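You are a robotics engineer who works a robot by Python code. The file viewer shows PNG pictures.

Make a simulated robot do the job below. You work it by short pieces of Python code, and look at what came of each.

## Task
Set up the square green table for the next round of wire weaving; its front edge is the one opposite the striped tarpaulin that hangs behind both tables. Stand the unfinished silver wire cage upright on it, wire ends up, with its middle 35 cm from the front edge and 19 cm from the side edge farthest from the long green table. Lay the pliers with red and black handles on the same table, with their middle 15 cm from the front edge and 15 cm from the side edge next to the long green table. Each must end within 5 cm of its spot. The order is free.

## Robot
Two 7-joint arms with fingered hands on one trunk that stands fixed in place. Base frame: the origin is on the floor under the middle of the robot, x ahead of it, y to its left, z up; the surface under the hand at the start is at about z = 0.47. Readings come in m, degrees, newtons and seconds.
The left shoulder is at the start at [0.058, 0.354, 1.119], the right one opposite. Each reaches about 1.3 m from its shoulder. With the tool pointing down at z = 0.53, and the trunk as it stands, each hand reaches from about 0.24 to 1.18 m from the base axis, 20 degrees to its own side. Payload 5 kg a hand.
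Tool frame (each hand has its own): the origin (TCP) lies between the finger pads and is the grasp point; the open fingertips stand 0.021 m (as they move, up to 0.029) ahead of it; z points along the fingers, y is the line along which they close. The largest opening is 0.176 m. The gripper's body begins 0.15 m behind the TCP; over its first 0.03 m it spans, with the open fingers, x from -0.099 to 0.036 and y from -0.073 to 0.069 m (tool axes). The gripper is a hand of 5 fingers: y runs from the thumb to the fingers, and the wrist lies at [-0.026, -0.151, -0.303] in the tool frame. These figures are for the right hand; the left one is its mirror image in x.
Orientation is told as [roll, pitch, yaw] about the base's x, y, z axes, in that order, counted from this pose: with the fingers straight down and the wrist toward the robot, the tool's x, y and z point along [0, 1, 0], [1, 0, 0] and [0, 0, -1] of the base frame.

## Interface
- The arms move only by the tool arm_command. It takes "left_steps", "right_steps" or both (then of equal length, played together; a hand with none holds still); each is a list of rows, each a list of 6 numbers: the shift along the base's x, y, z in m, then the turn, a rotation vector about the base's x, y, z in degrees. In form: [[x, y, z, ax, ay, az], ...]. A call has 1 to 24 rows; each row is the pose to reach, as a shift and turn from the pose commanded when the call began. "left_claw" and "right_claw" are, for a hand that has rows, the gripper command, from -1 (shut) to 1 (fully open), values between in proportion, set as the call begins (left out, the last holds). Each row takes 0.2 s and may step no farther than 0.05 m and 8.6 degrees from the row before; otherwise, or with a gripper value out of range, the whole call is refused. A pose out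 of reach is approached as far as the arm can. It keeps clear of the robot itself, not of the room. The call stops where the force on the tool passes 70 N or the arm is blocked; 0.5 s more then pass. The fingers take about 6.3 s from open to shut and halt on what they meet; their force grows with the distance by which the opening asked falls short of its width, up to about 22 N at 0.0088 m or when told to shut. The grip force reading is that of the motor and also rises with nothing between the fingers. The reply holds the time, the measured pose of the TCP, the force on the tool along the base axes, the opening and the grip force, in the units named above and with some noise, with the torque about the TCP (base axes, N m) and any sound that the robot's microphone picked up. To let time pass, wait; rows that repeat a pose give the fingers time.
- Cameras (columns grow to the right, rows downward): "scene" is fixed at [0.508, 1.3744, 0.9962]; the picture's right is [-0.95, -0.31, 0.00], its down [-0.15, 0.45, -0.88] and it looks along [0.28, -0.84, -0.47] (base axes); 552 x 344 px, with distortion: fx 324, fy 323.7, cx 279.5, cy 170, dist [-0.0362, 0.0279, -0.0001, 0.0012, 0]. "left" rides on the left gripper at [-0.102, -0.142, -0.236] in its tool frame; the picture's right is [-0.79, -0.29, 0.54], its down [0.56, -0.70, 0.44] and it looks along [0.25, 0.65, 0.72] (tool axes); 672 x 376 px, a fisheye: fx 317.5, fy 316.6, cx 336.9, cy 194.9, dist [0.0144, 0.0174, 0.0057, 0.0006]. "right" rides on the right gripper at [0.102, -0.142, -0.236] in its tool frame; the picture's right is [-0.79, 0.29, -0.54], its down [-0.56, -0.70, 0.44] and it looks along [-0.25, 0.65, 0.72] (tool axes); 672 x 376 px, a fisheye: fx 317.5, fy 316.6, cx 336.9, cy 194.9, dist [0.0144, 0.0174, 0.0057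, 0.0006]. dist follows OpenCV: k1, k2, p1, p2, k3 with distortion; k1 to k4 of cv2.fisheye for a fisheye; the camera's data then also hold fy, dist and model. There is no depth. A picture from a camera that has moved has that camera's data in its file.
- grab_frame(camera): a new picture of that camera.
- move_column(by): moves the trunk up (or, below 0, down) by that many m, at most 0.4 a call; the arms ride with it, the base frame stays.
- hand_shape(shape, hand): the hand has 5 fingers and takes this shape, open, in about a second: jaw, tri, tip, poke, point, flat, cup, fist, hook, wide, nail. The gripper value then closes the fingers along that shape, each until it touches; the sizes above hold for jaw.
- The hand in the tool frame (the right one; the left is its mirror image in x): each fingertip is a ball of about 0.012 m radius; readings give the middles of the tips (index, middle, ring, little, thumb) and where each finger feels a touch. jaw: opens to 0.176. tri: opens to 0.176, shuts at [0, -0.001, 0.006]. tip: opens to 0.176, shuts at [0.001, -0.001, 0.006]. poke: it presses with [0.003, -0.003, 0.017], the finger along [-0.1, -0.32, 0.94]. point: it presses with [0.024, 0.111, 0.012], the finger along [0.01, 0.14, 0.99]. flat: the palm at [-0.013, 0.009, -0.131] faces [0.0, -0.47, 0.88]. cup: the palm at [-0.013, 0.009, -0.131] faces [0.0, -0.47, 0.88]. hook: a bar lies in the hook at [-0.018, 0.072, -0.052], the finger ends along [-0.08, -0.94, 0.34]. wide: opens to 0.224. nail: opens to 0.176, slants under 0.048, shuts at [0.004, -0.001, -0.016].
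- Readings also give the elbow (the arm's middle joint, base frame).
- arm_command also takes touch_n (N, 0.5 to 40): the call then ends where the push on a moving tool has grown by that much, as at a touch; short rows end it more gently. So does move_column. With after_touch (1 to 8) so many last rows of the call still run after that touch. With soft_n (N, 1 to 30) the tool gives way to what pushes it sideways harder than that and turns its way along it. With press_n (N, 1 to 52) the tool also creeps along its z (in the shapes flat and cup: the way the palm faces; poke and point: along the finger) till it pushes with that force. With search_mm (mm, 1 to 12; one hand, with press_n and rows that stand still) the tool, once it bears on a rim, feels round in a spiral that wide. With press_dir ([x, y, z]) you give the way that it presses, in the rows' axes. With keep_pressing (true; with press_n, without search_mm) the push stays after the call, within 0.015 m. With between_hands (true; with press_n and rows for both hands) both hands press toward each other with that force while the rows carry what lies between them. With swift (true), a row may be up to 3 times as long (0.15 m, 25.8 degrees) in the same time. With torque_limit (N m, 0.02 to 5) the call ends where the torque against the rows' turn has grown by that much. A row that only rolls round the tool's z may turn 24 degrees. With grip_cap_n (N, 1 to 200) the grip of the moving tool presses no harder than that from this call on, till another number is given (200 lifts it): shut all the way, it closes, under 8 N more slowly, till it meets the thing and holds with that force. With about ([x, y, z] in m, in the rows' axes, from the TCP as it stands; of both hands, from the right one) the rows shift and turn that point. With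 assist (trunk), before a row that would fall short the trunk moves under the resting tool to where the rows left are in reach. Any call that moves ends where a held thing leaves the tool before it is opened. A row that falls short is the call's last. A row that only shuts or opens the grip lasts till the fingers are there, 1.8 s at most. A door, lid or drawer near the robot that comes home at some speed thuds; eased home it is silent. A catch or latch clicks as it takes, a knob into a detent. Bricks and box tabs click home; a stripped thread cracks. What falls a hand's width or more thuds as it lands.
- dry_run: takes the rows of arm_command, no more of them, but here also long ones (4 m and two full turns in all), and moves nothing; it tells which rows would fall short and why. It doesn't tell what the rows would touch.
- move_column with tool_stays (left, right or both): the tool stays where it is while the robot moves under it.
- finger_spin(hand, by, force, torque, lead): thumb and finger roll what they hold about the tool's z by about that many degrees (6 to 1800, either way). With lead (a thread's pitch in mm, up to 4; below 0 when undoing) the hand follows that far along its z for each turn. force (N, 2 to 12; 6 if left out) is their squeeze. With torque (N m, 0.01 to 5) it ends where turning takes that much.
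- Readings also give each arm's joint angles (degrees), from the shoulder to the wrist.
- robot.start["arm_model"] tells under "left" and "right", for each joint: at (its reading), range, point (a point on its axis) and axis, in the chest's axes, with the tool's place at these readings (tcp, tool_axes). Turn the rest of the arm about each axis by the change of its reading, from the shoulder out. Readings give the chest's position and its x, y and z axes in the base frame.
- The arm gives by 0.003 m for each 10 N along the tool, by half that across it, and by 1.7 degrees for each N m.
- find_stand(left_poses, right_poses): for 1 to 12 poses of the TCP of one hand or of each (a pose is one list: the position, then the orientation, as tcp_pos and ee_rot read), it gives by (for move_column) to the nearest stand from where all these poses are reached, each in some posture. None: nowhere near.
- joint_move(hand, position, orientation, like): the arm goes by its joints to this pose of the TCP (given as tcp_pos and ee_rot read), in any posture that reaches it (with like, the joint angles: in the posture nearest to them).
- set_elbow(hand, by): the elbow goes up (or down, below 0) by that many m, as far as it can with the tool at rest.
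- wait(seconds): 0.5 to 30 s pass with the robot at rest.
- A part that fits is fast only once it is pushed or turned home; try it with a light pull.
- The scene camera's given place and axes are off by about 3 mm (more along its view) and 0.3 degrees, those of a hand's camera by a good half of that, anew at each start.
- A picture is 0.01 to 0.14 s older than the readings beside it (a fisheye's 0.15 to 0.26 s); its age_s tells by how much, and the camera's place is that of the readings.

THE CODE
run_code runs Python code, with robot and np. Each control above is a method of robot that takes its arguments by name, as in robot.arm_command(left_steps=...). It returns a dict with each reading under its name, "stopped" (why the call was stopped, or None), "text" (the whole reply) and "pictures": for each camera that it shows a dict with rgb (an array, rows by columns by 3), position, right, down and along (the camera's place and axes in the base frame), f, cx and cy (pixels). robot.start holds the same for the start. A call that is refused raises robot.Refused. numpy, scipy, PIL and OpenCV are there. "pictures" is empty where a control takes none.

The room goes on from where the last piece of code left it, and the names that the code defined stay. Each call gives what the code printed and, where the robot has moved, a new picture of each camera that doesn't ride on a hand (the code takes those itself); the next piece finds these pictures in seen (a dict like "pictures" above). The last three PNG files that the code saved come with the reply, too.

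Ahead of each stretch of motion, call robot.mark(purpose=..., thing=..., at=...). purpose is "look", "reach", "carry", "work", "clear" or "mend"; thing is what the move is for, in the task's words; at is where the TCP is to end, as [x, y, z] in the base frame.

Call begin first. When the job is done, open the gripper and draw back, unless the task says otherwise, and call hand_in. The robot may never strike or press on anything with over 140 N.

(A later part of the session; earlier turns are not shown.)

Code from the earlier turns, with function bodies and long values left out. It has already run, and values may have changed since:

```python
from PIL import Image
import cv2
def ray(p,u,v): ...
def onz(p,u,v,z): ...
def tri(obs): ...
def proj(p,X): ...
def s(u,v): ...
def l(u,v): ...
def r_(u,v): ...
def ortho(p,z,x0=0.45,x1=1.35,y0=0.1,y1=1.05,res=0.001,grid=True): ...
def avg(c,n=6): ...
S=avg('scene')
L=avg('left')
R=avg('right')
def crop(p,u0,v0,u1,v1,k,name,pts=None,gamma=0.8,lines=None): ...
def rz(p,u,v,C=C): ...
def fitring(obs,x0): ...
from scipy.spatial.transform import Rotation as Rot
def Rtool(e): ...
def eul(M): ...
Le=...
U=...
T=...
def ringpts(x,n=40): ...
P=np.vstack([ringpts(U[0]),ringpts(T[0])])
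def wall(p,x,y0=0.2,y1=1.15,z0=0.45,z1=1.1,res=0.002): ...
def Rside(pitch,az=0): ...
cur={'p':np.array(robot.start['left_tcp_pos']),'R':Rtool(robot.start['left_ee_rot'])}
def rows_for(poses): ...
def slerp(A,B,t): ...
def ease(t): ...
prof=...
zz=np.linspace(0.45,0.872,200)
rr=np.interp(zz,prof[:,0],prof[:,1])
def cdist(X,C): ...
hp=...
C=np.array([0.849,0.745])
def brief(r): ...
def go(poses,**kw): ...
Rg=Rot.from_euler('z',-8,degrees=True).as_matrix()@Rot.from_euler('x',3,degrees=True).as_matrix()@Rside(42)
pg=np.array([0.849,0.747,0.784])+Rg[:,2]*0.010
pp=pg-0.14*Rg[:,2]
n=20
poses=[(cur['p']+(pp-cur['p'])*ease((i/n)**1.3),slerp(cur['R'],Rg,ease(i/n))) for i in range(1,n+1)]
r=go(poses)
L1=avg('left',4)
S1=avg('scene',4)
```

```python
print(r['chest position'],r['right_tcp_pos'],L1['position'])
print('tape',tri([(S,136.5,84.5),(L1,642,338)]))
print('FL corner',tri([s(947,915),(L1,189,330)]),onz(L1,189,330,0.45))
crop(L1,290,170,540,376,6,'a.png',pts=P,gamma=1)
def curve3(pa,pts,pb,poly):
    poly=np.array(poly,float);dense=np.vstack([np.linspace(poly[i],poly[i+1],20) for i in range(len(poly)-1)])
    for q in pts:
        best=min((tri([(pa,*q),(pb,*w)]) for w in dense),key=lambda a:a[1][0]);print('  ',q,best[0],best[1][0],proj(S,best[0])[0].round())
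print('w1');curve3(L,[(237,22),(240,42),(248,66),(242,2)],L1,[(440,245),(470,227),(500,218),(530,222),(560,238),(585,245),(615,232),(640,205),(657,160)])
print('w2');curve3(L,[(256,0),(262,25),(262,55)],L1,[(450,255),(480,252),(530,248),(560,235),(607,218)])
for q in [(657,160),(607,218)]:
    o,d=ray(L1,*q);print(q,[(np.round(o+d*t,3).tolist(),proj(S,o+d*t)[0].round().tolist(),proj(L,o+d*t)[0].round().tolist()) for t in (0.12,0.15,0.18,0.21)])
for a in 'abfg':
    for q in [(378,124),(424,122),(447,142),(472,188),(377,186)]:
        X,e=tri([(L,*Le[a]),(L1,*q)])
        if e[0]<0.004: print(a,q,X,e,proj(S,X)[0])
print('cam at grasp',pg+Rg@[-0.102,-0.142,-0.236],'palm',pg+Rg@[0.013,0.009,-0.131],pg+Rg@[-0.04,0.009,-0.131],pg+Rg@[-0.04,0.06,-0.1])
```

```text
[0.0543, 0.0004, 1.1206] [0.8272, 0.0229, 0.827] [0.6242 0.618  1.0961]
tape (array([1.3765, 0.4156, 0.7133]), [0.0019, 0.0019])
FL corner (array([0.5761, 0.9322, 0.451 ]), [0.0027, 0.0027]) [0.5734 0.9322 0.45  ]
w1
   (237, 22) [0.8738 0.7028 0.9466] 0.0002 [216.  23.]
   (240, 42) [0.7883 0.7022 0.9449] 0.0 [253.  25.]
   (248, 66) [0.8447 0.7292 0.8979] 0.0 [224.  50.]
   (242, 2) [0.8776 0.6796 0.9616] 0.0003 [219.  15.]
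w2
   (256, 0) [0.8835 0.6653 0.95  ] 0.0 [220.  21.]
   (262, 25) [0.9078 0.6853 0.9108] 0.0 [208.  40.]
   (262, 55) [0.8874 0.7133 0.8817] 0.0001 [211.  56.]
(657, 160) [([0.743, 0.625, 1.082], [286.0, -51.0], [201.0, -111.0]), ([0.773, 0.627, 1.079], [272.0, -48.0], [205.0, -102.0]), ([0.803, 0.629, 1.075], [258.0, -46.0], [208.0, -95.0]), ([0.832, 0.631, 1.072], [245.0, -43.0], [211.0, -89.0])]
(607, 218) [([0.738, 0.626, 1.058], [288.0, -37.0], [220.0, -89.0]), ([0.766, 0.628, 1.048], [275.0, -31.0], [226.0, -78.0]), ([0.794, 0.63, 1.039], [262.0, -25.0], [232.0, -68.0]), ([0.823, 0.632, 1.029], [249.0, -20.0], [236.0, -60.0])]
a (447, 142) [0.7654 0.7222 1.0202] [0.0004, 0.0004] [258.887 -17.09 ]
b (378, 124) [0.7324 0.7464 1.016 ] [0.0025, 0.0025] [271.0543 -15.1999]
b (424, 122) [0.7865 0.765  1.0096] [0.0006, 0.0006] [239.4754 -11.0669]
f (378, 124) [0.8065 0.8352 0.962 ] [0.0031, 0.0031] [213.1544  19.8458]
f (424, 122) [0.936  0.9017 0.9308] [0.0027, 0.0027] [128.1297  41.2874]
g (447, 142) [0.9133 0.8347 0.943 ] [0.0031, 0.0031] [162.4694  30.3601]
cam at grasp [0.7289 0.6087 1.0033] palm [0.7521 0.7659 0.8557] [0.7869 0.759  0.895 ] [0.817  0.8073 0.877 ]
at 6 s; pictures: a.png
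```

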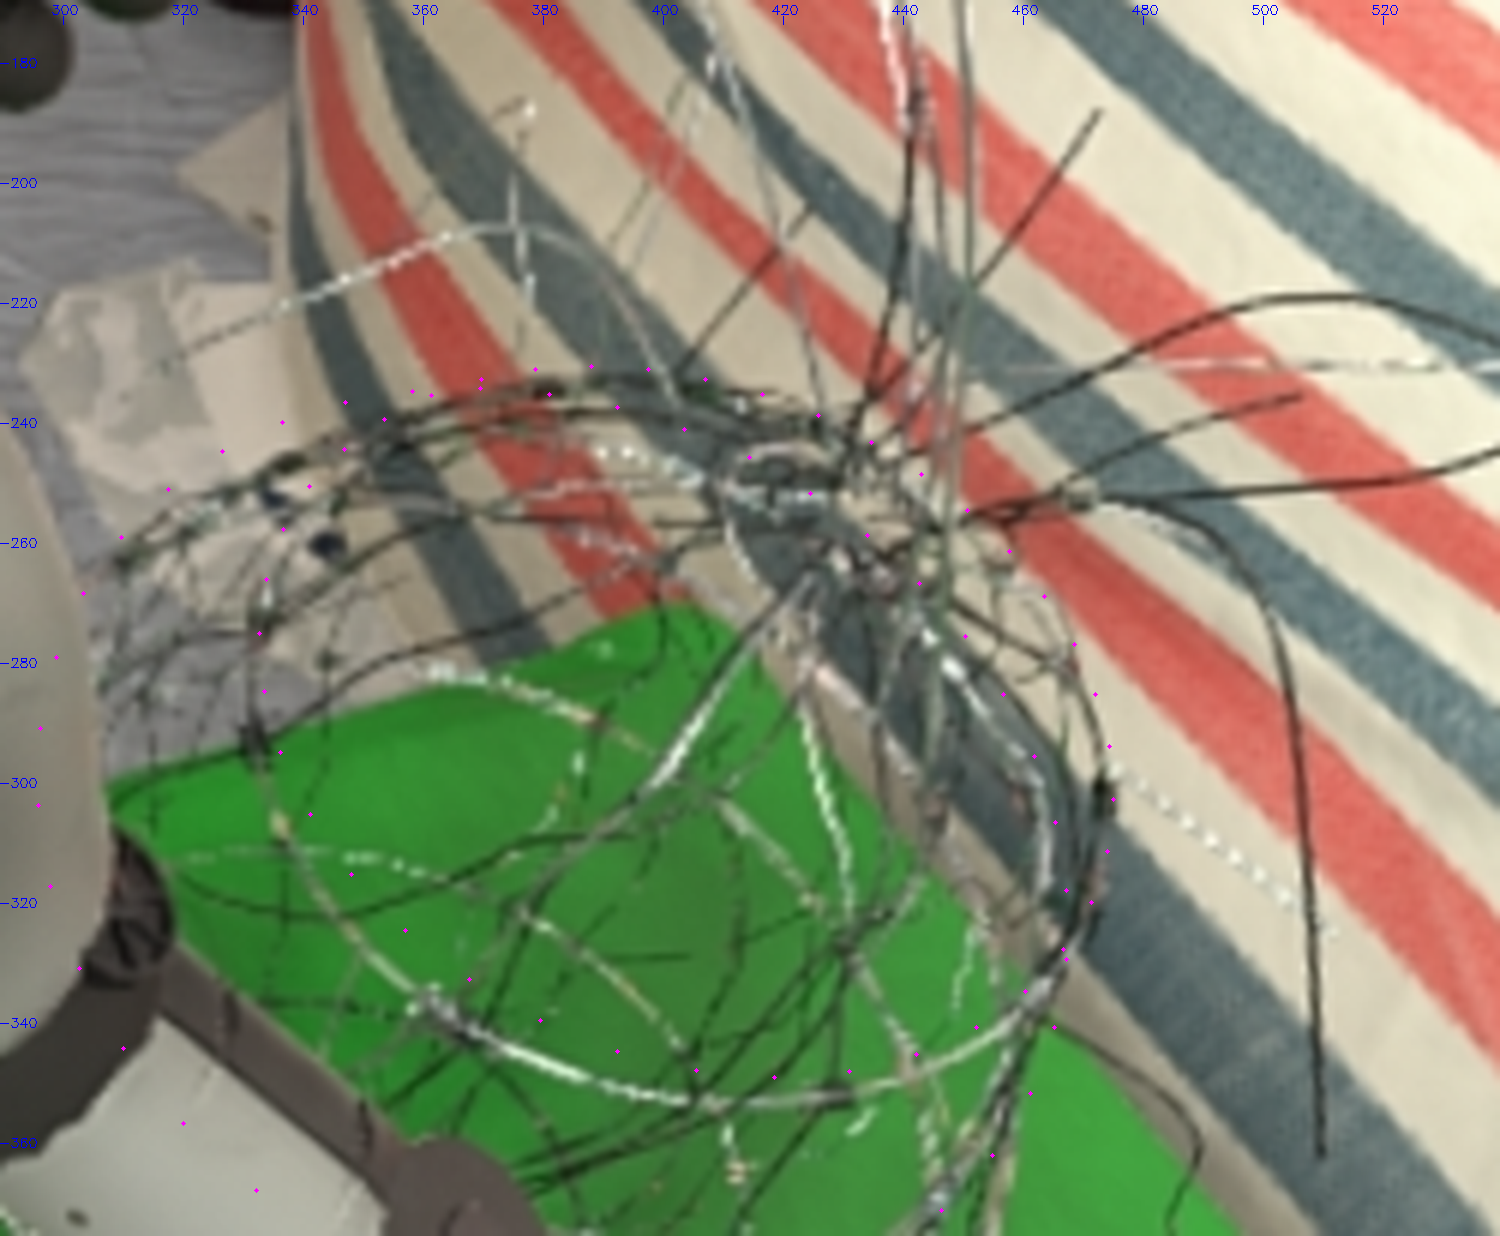

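```python
T=fitring([(S,*q) for q in [(181,101),(194,110),(215,111),(238,109),(249,106),(256,103),(264,96),(250,85),(232,82.5),(222,82.5),(208,84),(196,88)]]+[(L1,*q) for q in [(333,270),(331,293),(345,323),(362,337),(385,349),(410,354),(440,349),(463,334),(473,305),(468,277)]],[0.85,0.74,0.80,0.09,0,0]);print(T)
def curve3(pa,pts,pb,poly):
    poly=np.array(poly,float);dense=np.vstack([np.linspace(poly[i],poly[i+1],30) for i in range(len(poly)-1)]);out=[]
    for q in pts:
        best=min((tri([(pa,*q),(pb,*w)]) for w in dense),key=lambda a:a[1][0]);out.append(best[0]);print('  ',q,best[0],best[1][0],proj(L1,best[0])[0].round())
    return np.array(out)
G=[(257,-20),(252,0),(249,15),(245,37),(241,63),(239,85)];F=[(236,-20),(235,0),(235,65),(236,88)]
la=[(174,14),(210,27),(245,43),(265,52),(285,61)];lb=[(157,45),(200,44),(240,51),(258,61),(272,70)]
for nm,a,b in [('aG',la,G),('aF',la,F),('bG',lb,G),('bF',lb,F)]:
    print(nm);W=curve3(L,a,S,b);print((W-pg)@Rg)
```

```text
(array([ 0.8469,  0.7433,  0.8039,  0.092 , -0.0175,  0.0715]), np.float64(0.004831988380652977))
aG
   (174, 14) [0.7706 0.7233 1.0195] 0.0001 [451. 142.]
   (210, 27) [0.7875 0.7125 0.9811] 0.0002 [455. 198.]
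   (245, 43) [0.8039 0.702  0.9361] 0.0003 [452. 246.]
   (265, 52) [0.814  0.6947 0.9076] 0.0002 [450. 271.]
   (285, 61) [0.8249 0.6863 0.8762] 0.0001 [448. 294.]
[[-0.1264 -0.022  -0.2238]
 [-0.1103 -0.0323 -0.1849]
 [-0.0891 -0.0428 -0.142 ]
 [-0.0756 -0.0501 -0.1149]
 [-0.0606 -0.0586 -0.0853]]
aF
   (174, 14) [0.8081 0.7336 1.0175] 0.0002 [476. 135.]
   (210, 27) [0.8191 0.7198 0.9756] 0.0002 [473. 191.]
   (245, 43) [0.8286 0.7068 0.9285] 0.0006 [464. 241.]
   (265, 52) [0.8345 0.6981 0.9   ] 0.0004 [459. 267.]
   (285, 61) [0.841  0.6885 0.8695] 0.0001 [455. 291.]
[[-0.1482 -0.0067 -0.1954]
 [-0.1261 -0.021  -0.1583]
 [-0.0991 -0.0351 -0.1189]
 [-0.083  -0.0443 -0.0949]
 [-0.066  -0.0545 -0.069 ]]
bG
   (157, 45) [0.7599 0.7552 1.0119] 0.0002 [404. 126.]
   (200, 44) [0.7809 0.7318 0.9763] 0.0 [429. 186.]
   (240, 51) [0.8002 0.7121 0.934 ] 0.0003 [440. 240.]
   (258, 61) [0.8091 0.7077 0.906 ] 0.0002 [437. 262.]
   (272, 70) [0.8153 0.7047 0.8828] 0.0004 [433. 278.]
[[-0.1095  0.0077 -0.2288]
 [-0.1    -0.0144 -0.1879]
 [-0.0839 -0.0335 -0.144 ]
 [-0.0695 -0.038  -0.1184]
 [-0.0567 -0.0414 -0.098 ]]
bF
   (157, 45) [0.7929 0.7679 1.0096] 0.0 [428. 119.]
   (200, 44) [0.8096 0.7401 0.9717] 0.0004 [447. 179.]
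   (240, 51) [0.8232 0.7171 0.9281] 0.0009 [453. 234.]
   (258, 61) [0.8277 0.7114 0.9007] 0.0009 [446. 257.]
   (272, 70) [0.831  0.7077 0.8769] 0.0009 [440. 275.]
[[-0.1278  0.0247 -0.2037]
 [-0.1143 -0.0025 -0.1642]
 [-0.0939 -0.0256 -0.1234]
 [-0.0772 -0.032  -0.1013]
 [-0.0623 -0.0365 -0.0827]]
at 6 s; pictures: none, as the robot has not moved
```

```python
def line(p,M=None,n=8,e=True):
    M=cur['R'] if M is None else M
    return [(cur['p']+(np.array(p)-cur['p'])*(ease(i/n) if e else i/n),slerp(cur['R'],M,ease(i/n) if e else i/n)) for i in range(1,n+1)]
pg=np.array([0.848,0.747,0.784])+Rg[:,2]*0.010
robot.mark(purpose='reach',thing='unfinished silver wire cage',at=pg.tolist())
r=go(line(pg,n=14,e=False),touch_n=3)
L2=avg('left',3);S2=avg('scene',3)
P=np.vstack([ringpts(U[0]),ringpts(T[0]),ringpts([0.8495,0.7405,0.6025,0.1515,0.0153,0.0779])])
crop(L2,150,20,600,376,3,'a.png',gamma=1,pts=P);crop(S2,110,0,400,260,5,'b.png',gamma=0.9,pts=P)
```

```text
t: 12.1
left_tcp_pos: [0.854, 0.7483, 0.7785]
left_ee_rot: [-47.7, -3.1, 82.0]
left_contact_force: [-1.7, -0.1, 0.3]
left_moment: [-0.04, -0.07, -0.02]
left_width: 0.2238
left_grip_force: 0.1
left_shape: wide
left_fingertips: [[-0.0109, 0.1239, -0.0111], [0.0192, 0.1245, -0.0111], [0.0477, 0.1253, -0.017], [0.0754, 0.1192, -0.0477], [0.0001, -0.1256, -0.0117]]
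left_joint angles: [22.8, 26.5, 13.9, 110.9, -3.6, -76.1, 87.1]
left_elbow: [0.199, 0.5843, 0.7003]
left joints allow a turn about the tool's z of: [360.0, -200.0]
at 12 s; pictures: scene, a.png, b.png
```

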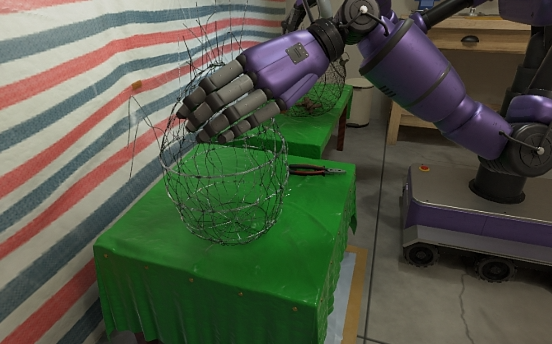

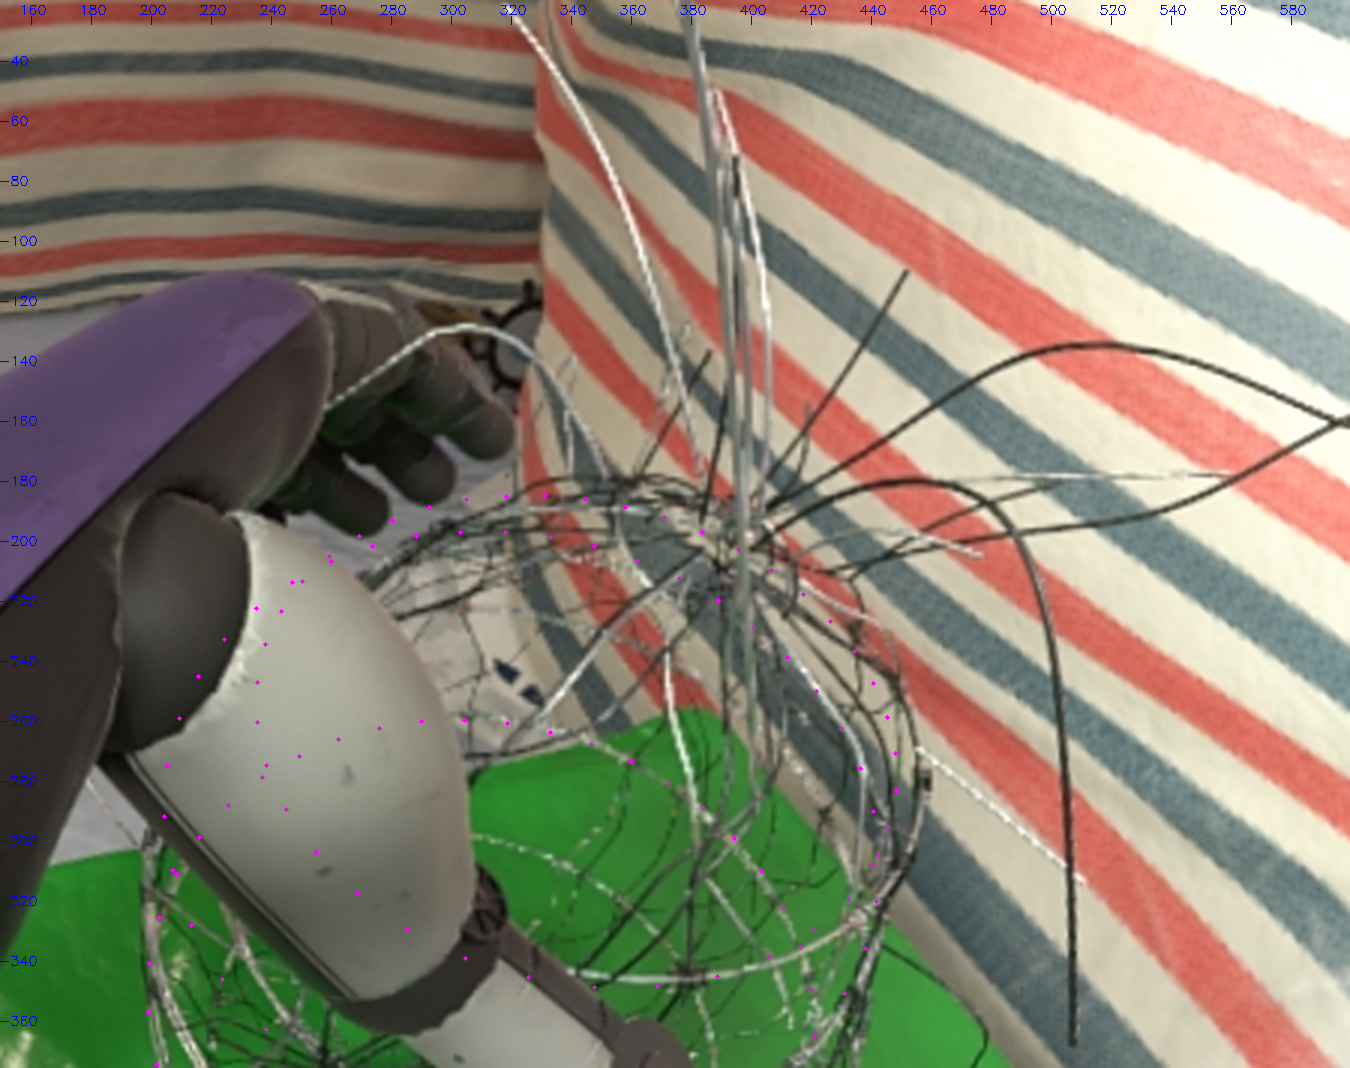

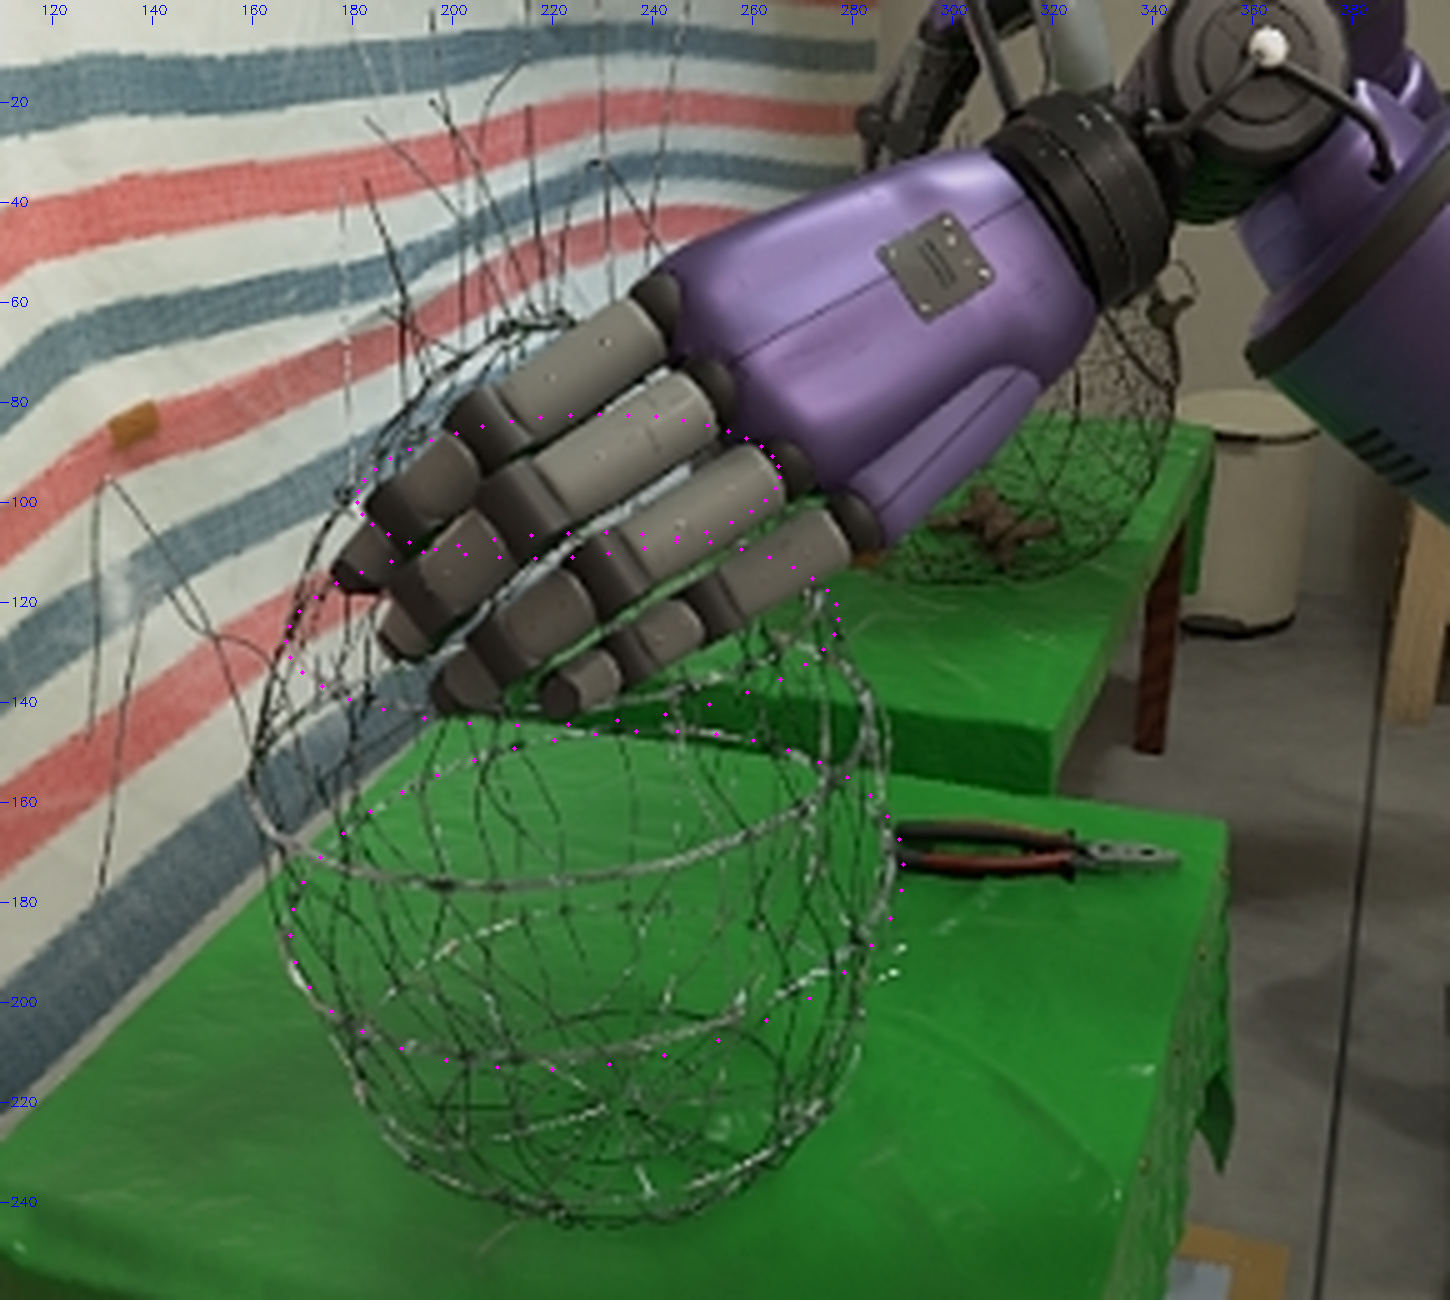

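```python
robot.mark(purpose='reach',thing='unfinished silver wire cage',at=pg.tolist())
r=go([(cur['p'],cur['R'])],left_claw=-1,grip_cap_n=10)
L3=avg('left',3);S3=avg('scene',3)
brief(robot.grab_frame(camera='scene'))
crop(L3,150,20,600,376,3,'a.png',gamma=1,pts=P);crop(S3,110,0,400,260,5,'b.png',gamma=0.9,pts=P)
```

```text
t: 13.8
left_tcp_pos: [0.8532, 0.748, 0.7797]
left_ee_rot: [-47.9, -3.2, 82.0]
left_contact_force: [-2.2, -0.1, 2.1]
left_mean force: [-1.69, 0.81, 1.41]
left_moment: [-0.02, -0.04, -0.04]
left_width: 0.2044
left_grip_force: 10.6
left_shape: wide
left_fingertips: [[-0.01, 0.1129, -0.0036], [0.0186, 0.113, -0.0006], [0.0477, 0.1129, -0.0064], [0.0749, 0.1074, -0.0392], [-0.0012, -0.1107, -0.0035]]
left_touch: [[-0.0179, 0.0546, -0.1107], [0.0214, 0.1079, 0.0074], [0.0519, 0.104, -0.0069], -, [0.0033, -0.1011, -0.0241]]
left_joint angles: [22.8, 26.5, 13.9, 111.0, -3.6, -76.1, 87.1]
left_elbow: [0.2013, 0.5858, 0.7029]
left joints allow a turn about the tool's z of: [360.0, -200.0]
taken
at 14 s; pictures: scene, a.png, b.png
```

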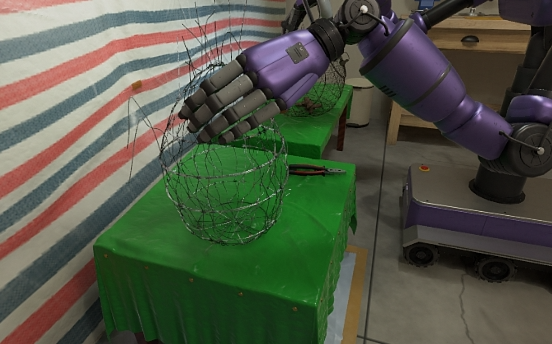

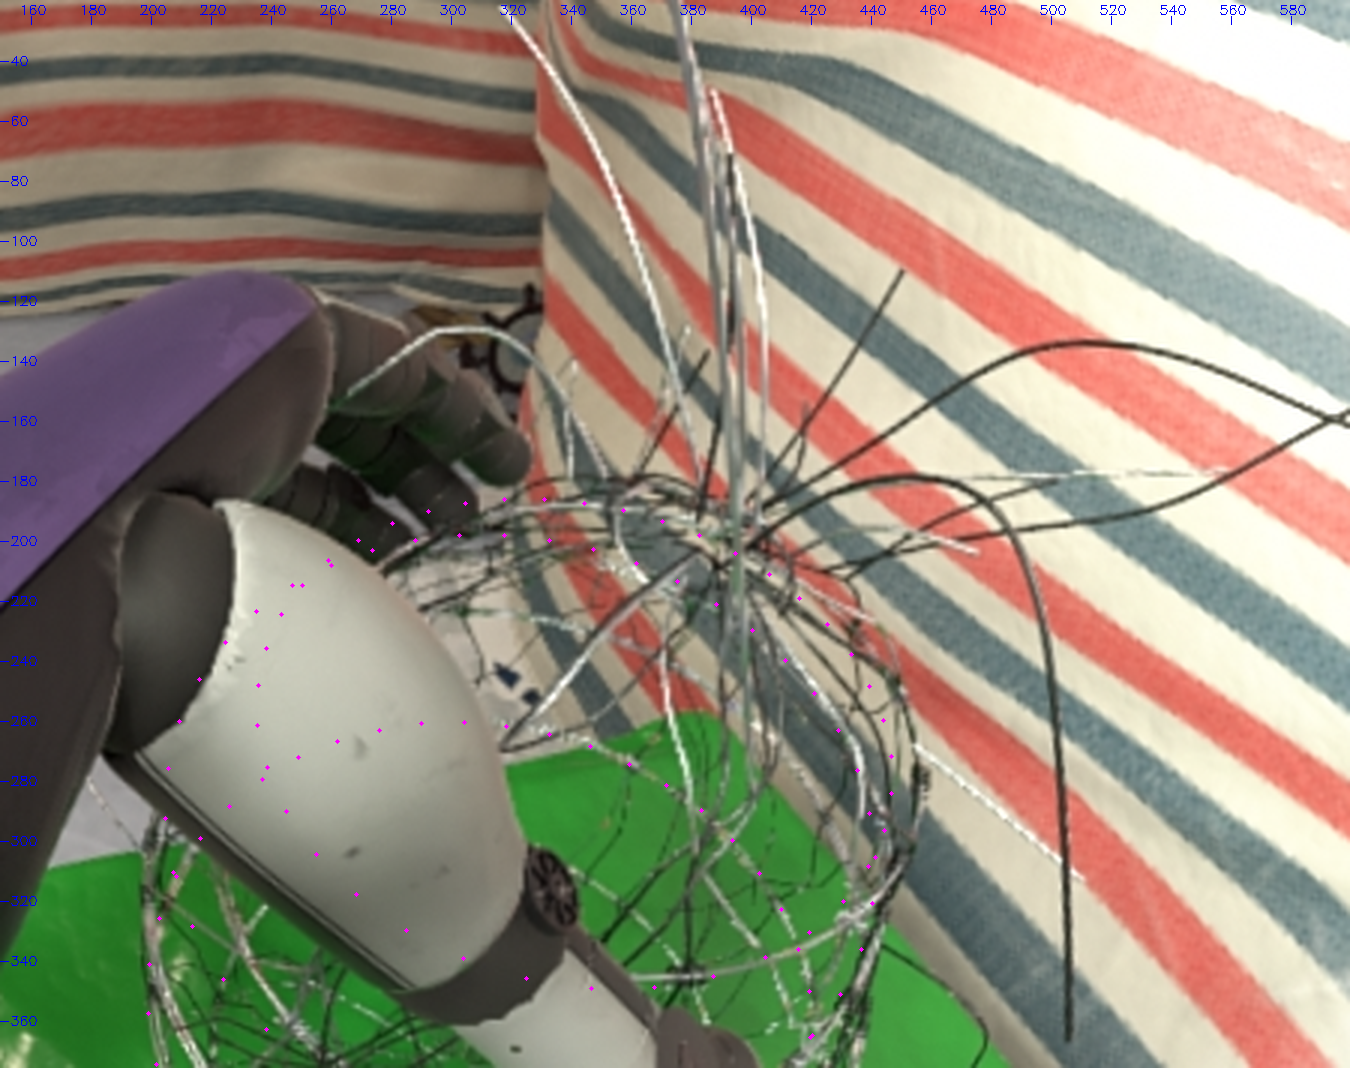

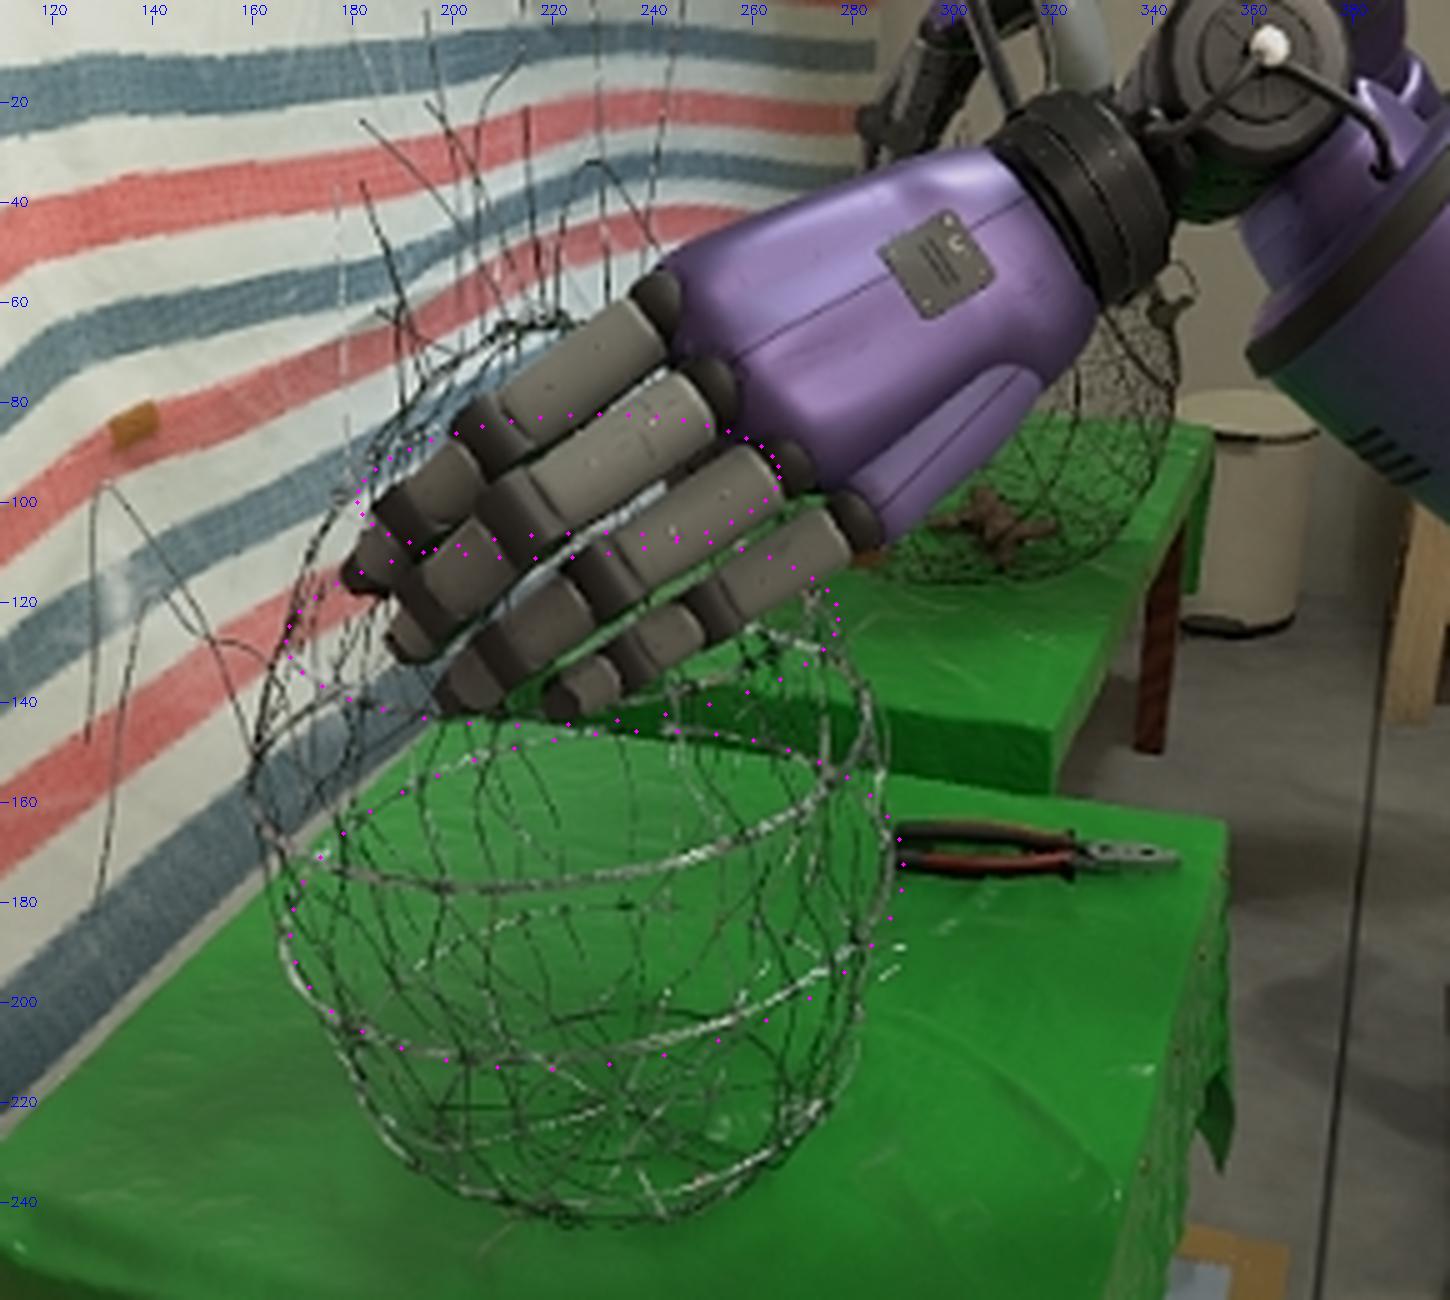

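```python
robot.mark(purpose='carry',thing='unfinished silver wire cage',at=(pg+[0.075,0,0]).tolist())
r=go(line(pg+[0,0,0.024],n=7),grip_cap_n=16)
L4=avg('left',3);S4=avg('scene',3)
crop(L4,150,20,600,376,3,'a.png',gamma=1);crop(S4,110,0,400,260,5,'b.png',gamma=0.9,pts=P)
```

```text
t: 15.7
left_tcp_pos: [0.8541, 0.7473, 0.8014]
left_ee_rot: [-47.8, -3.3, 82.1]
left_contact_force: [0.3, 0.2, -2.5]
left_moment: [0.18, -0.06, 0.04]
left_width: 0.1925
left_grip_force: 15.8
left_shape: wide
left_fingertips: [[-0.0098, 0.1034, 0.0003], [0.0185, 0.1015, 0.0043], [0.0493, 0.1073, -0.0037], [0.0748, 0.1007, -0.0338], [0.0021, -0.0982, 0.0018]]
left_touch: [[-0.017, 0.0623, -0.0936], -, [0.0494, 0.1008, 0.0022], -, [0.0018, -0.0881, -0.0135]]
left_joint angles: [24.4, 26.9, 13.9, 111.8, -3.5, -78.2, 86.3]
left_elbow: [0.2126, 0.5876, 0.7043]
left joints allow a turn about the tool's z of: [360.0, -190.0]
at 16 s; pictures: scene, a.png, b.png
```

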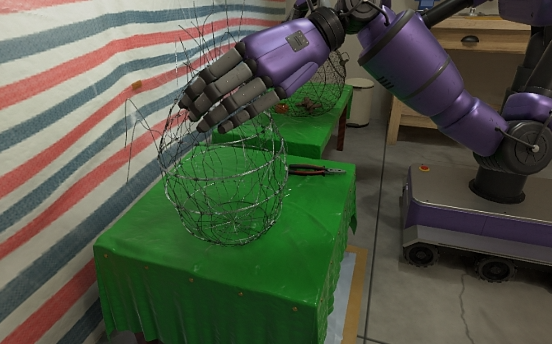

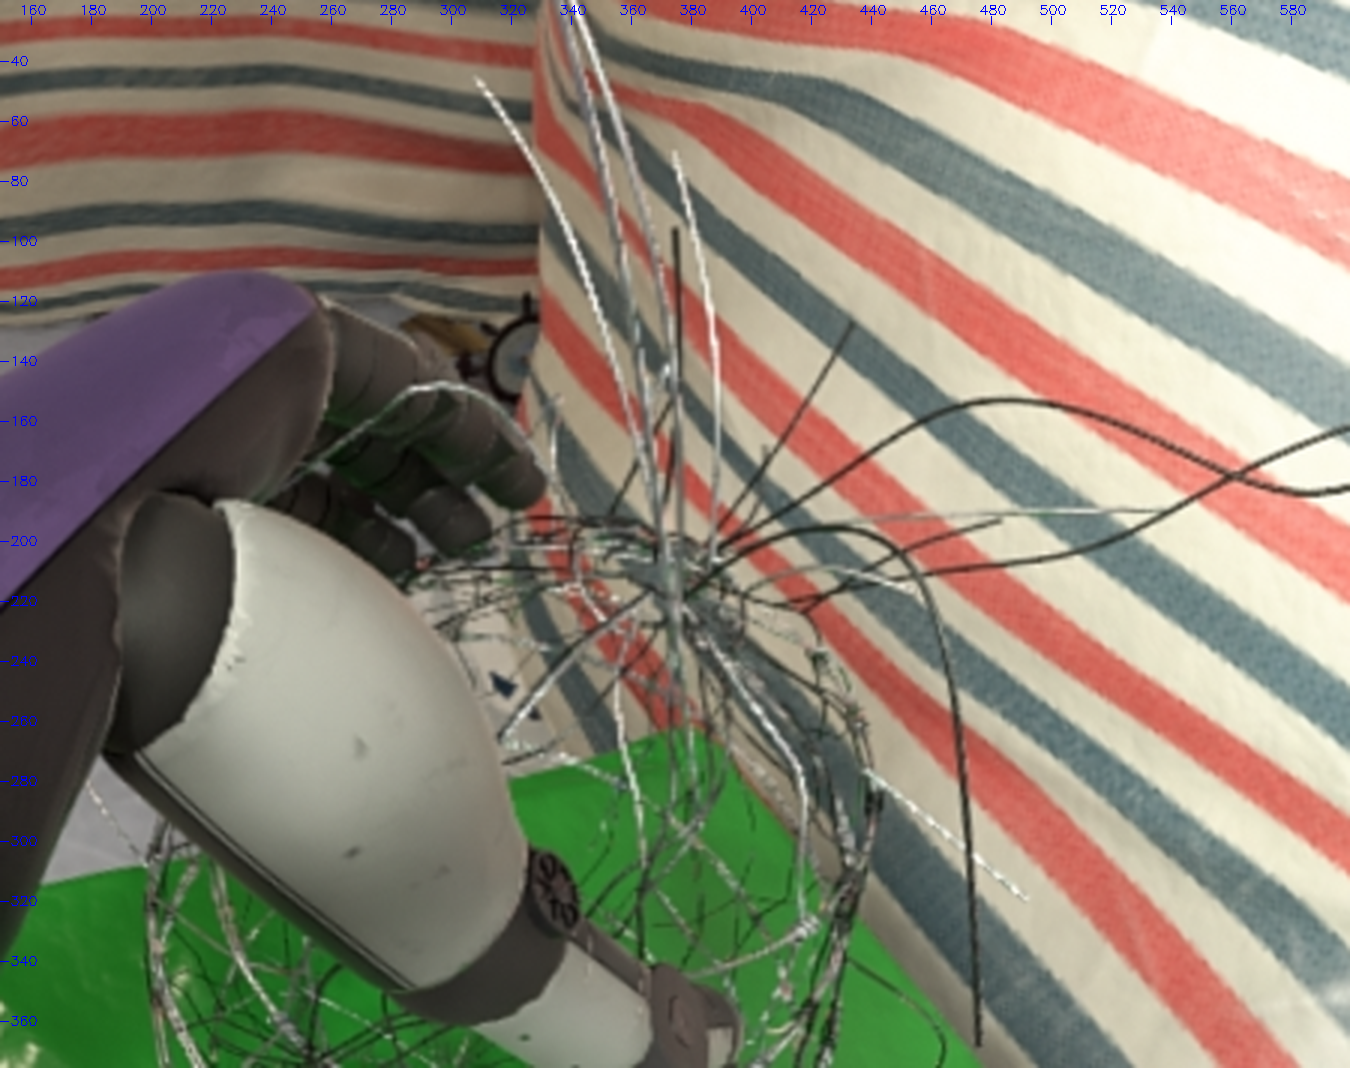

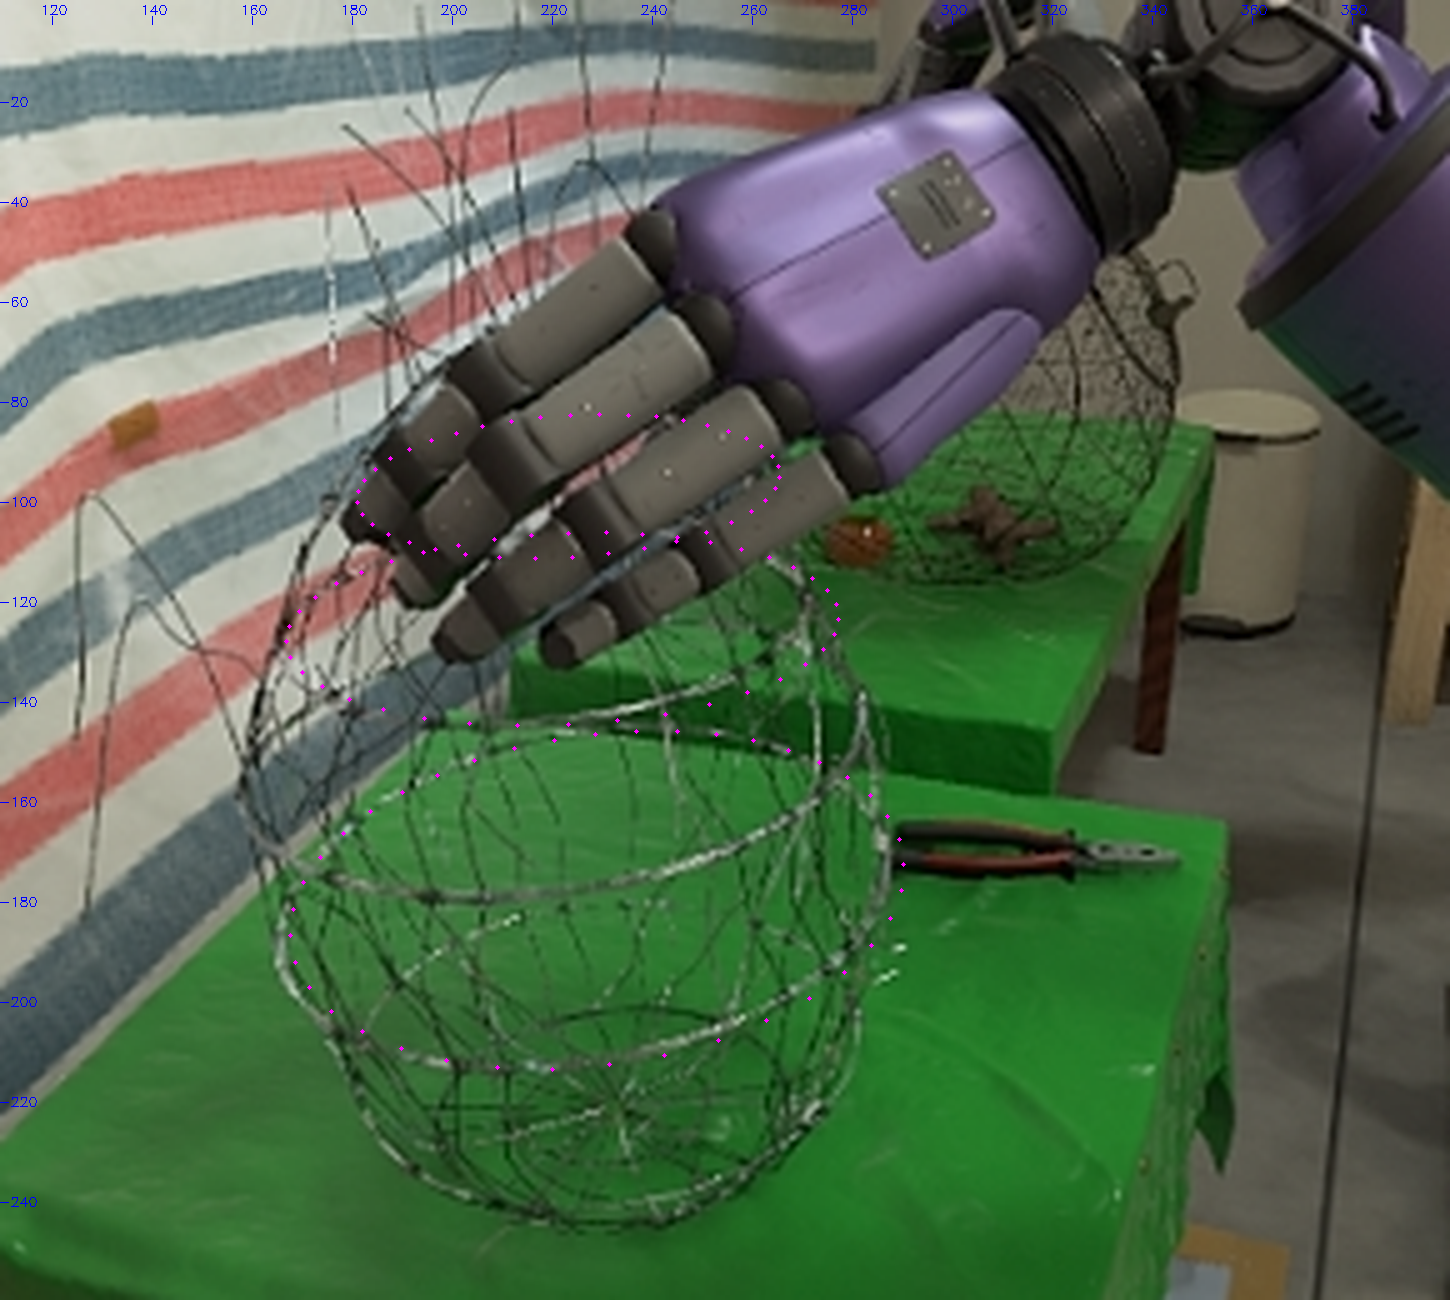

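```python
r=go(line(pg+[0.004,0,0.050],n=7))
L5=avg('left',3);S5=avg('scene',3)
crop(L5,150,20,600,376,3,'a.png',gamma=1);crop(S5,110,0,400,260,5,'b.png',gamma=0.9,pts=P)
```

```text
t: 17.6
left_tcp_pos: [0.8573, 0.7462, 0.8289]
left_ee_rot: [-47.7, -2.9, 82.1]
left_contact_force: [-1.5, 0.6, 2.8]
left_moment: [0.41, -0.28, -0.13]
left_width: 0.1597
left_grip_force: 16.4
left_shape: wide
left_fingertips: [[-0.0108, 0.0848, 0.009], [0.0187, 0.0923, 0.0064], [0.0477, 0.1058, -0.0034], [0.0743, 0.0972, -0.0326], [0.0003, -0.0874, 0.0057]]
left_touch: [[-0.0153, 0.0622, -0.0647], -, -, -, [0.0009, -0.0759, 0.007]]
left_joint angles: [27.1, 28.0, 13.5, 112.0, -2.2, -81.4, 85.7]
left_elbow: [0.2288, 0.5928, 0.7151]
left joints allow a turn about the tool's z of: [360.0, -190.0]
at 18 s; pictures: scene, a.png, b.png
```

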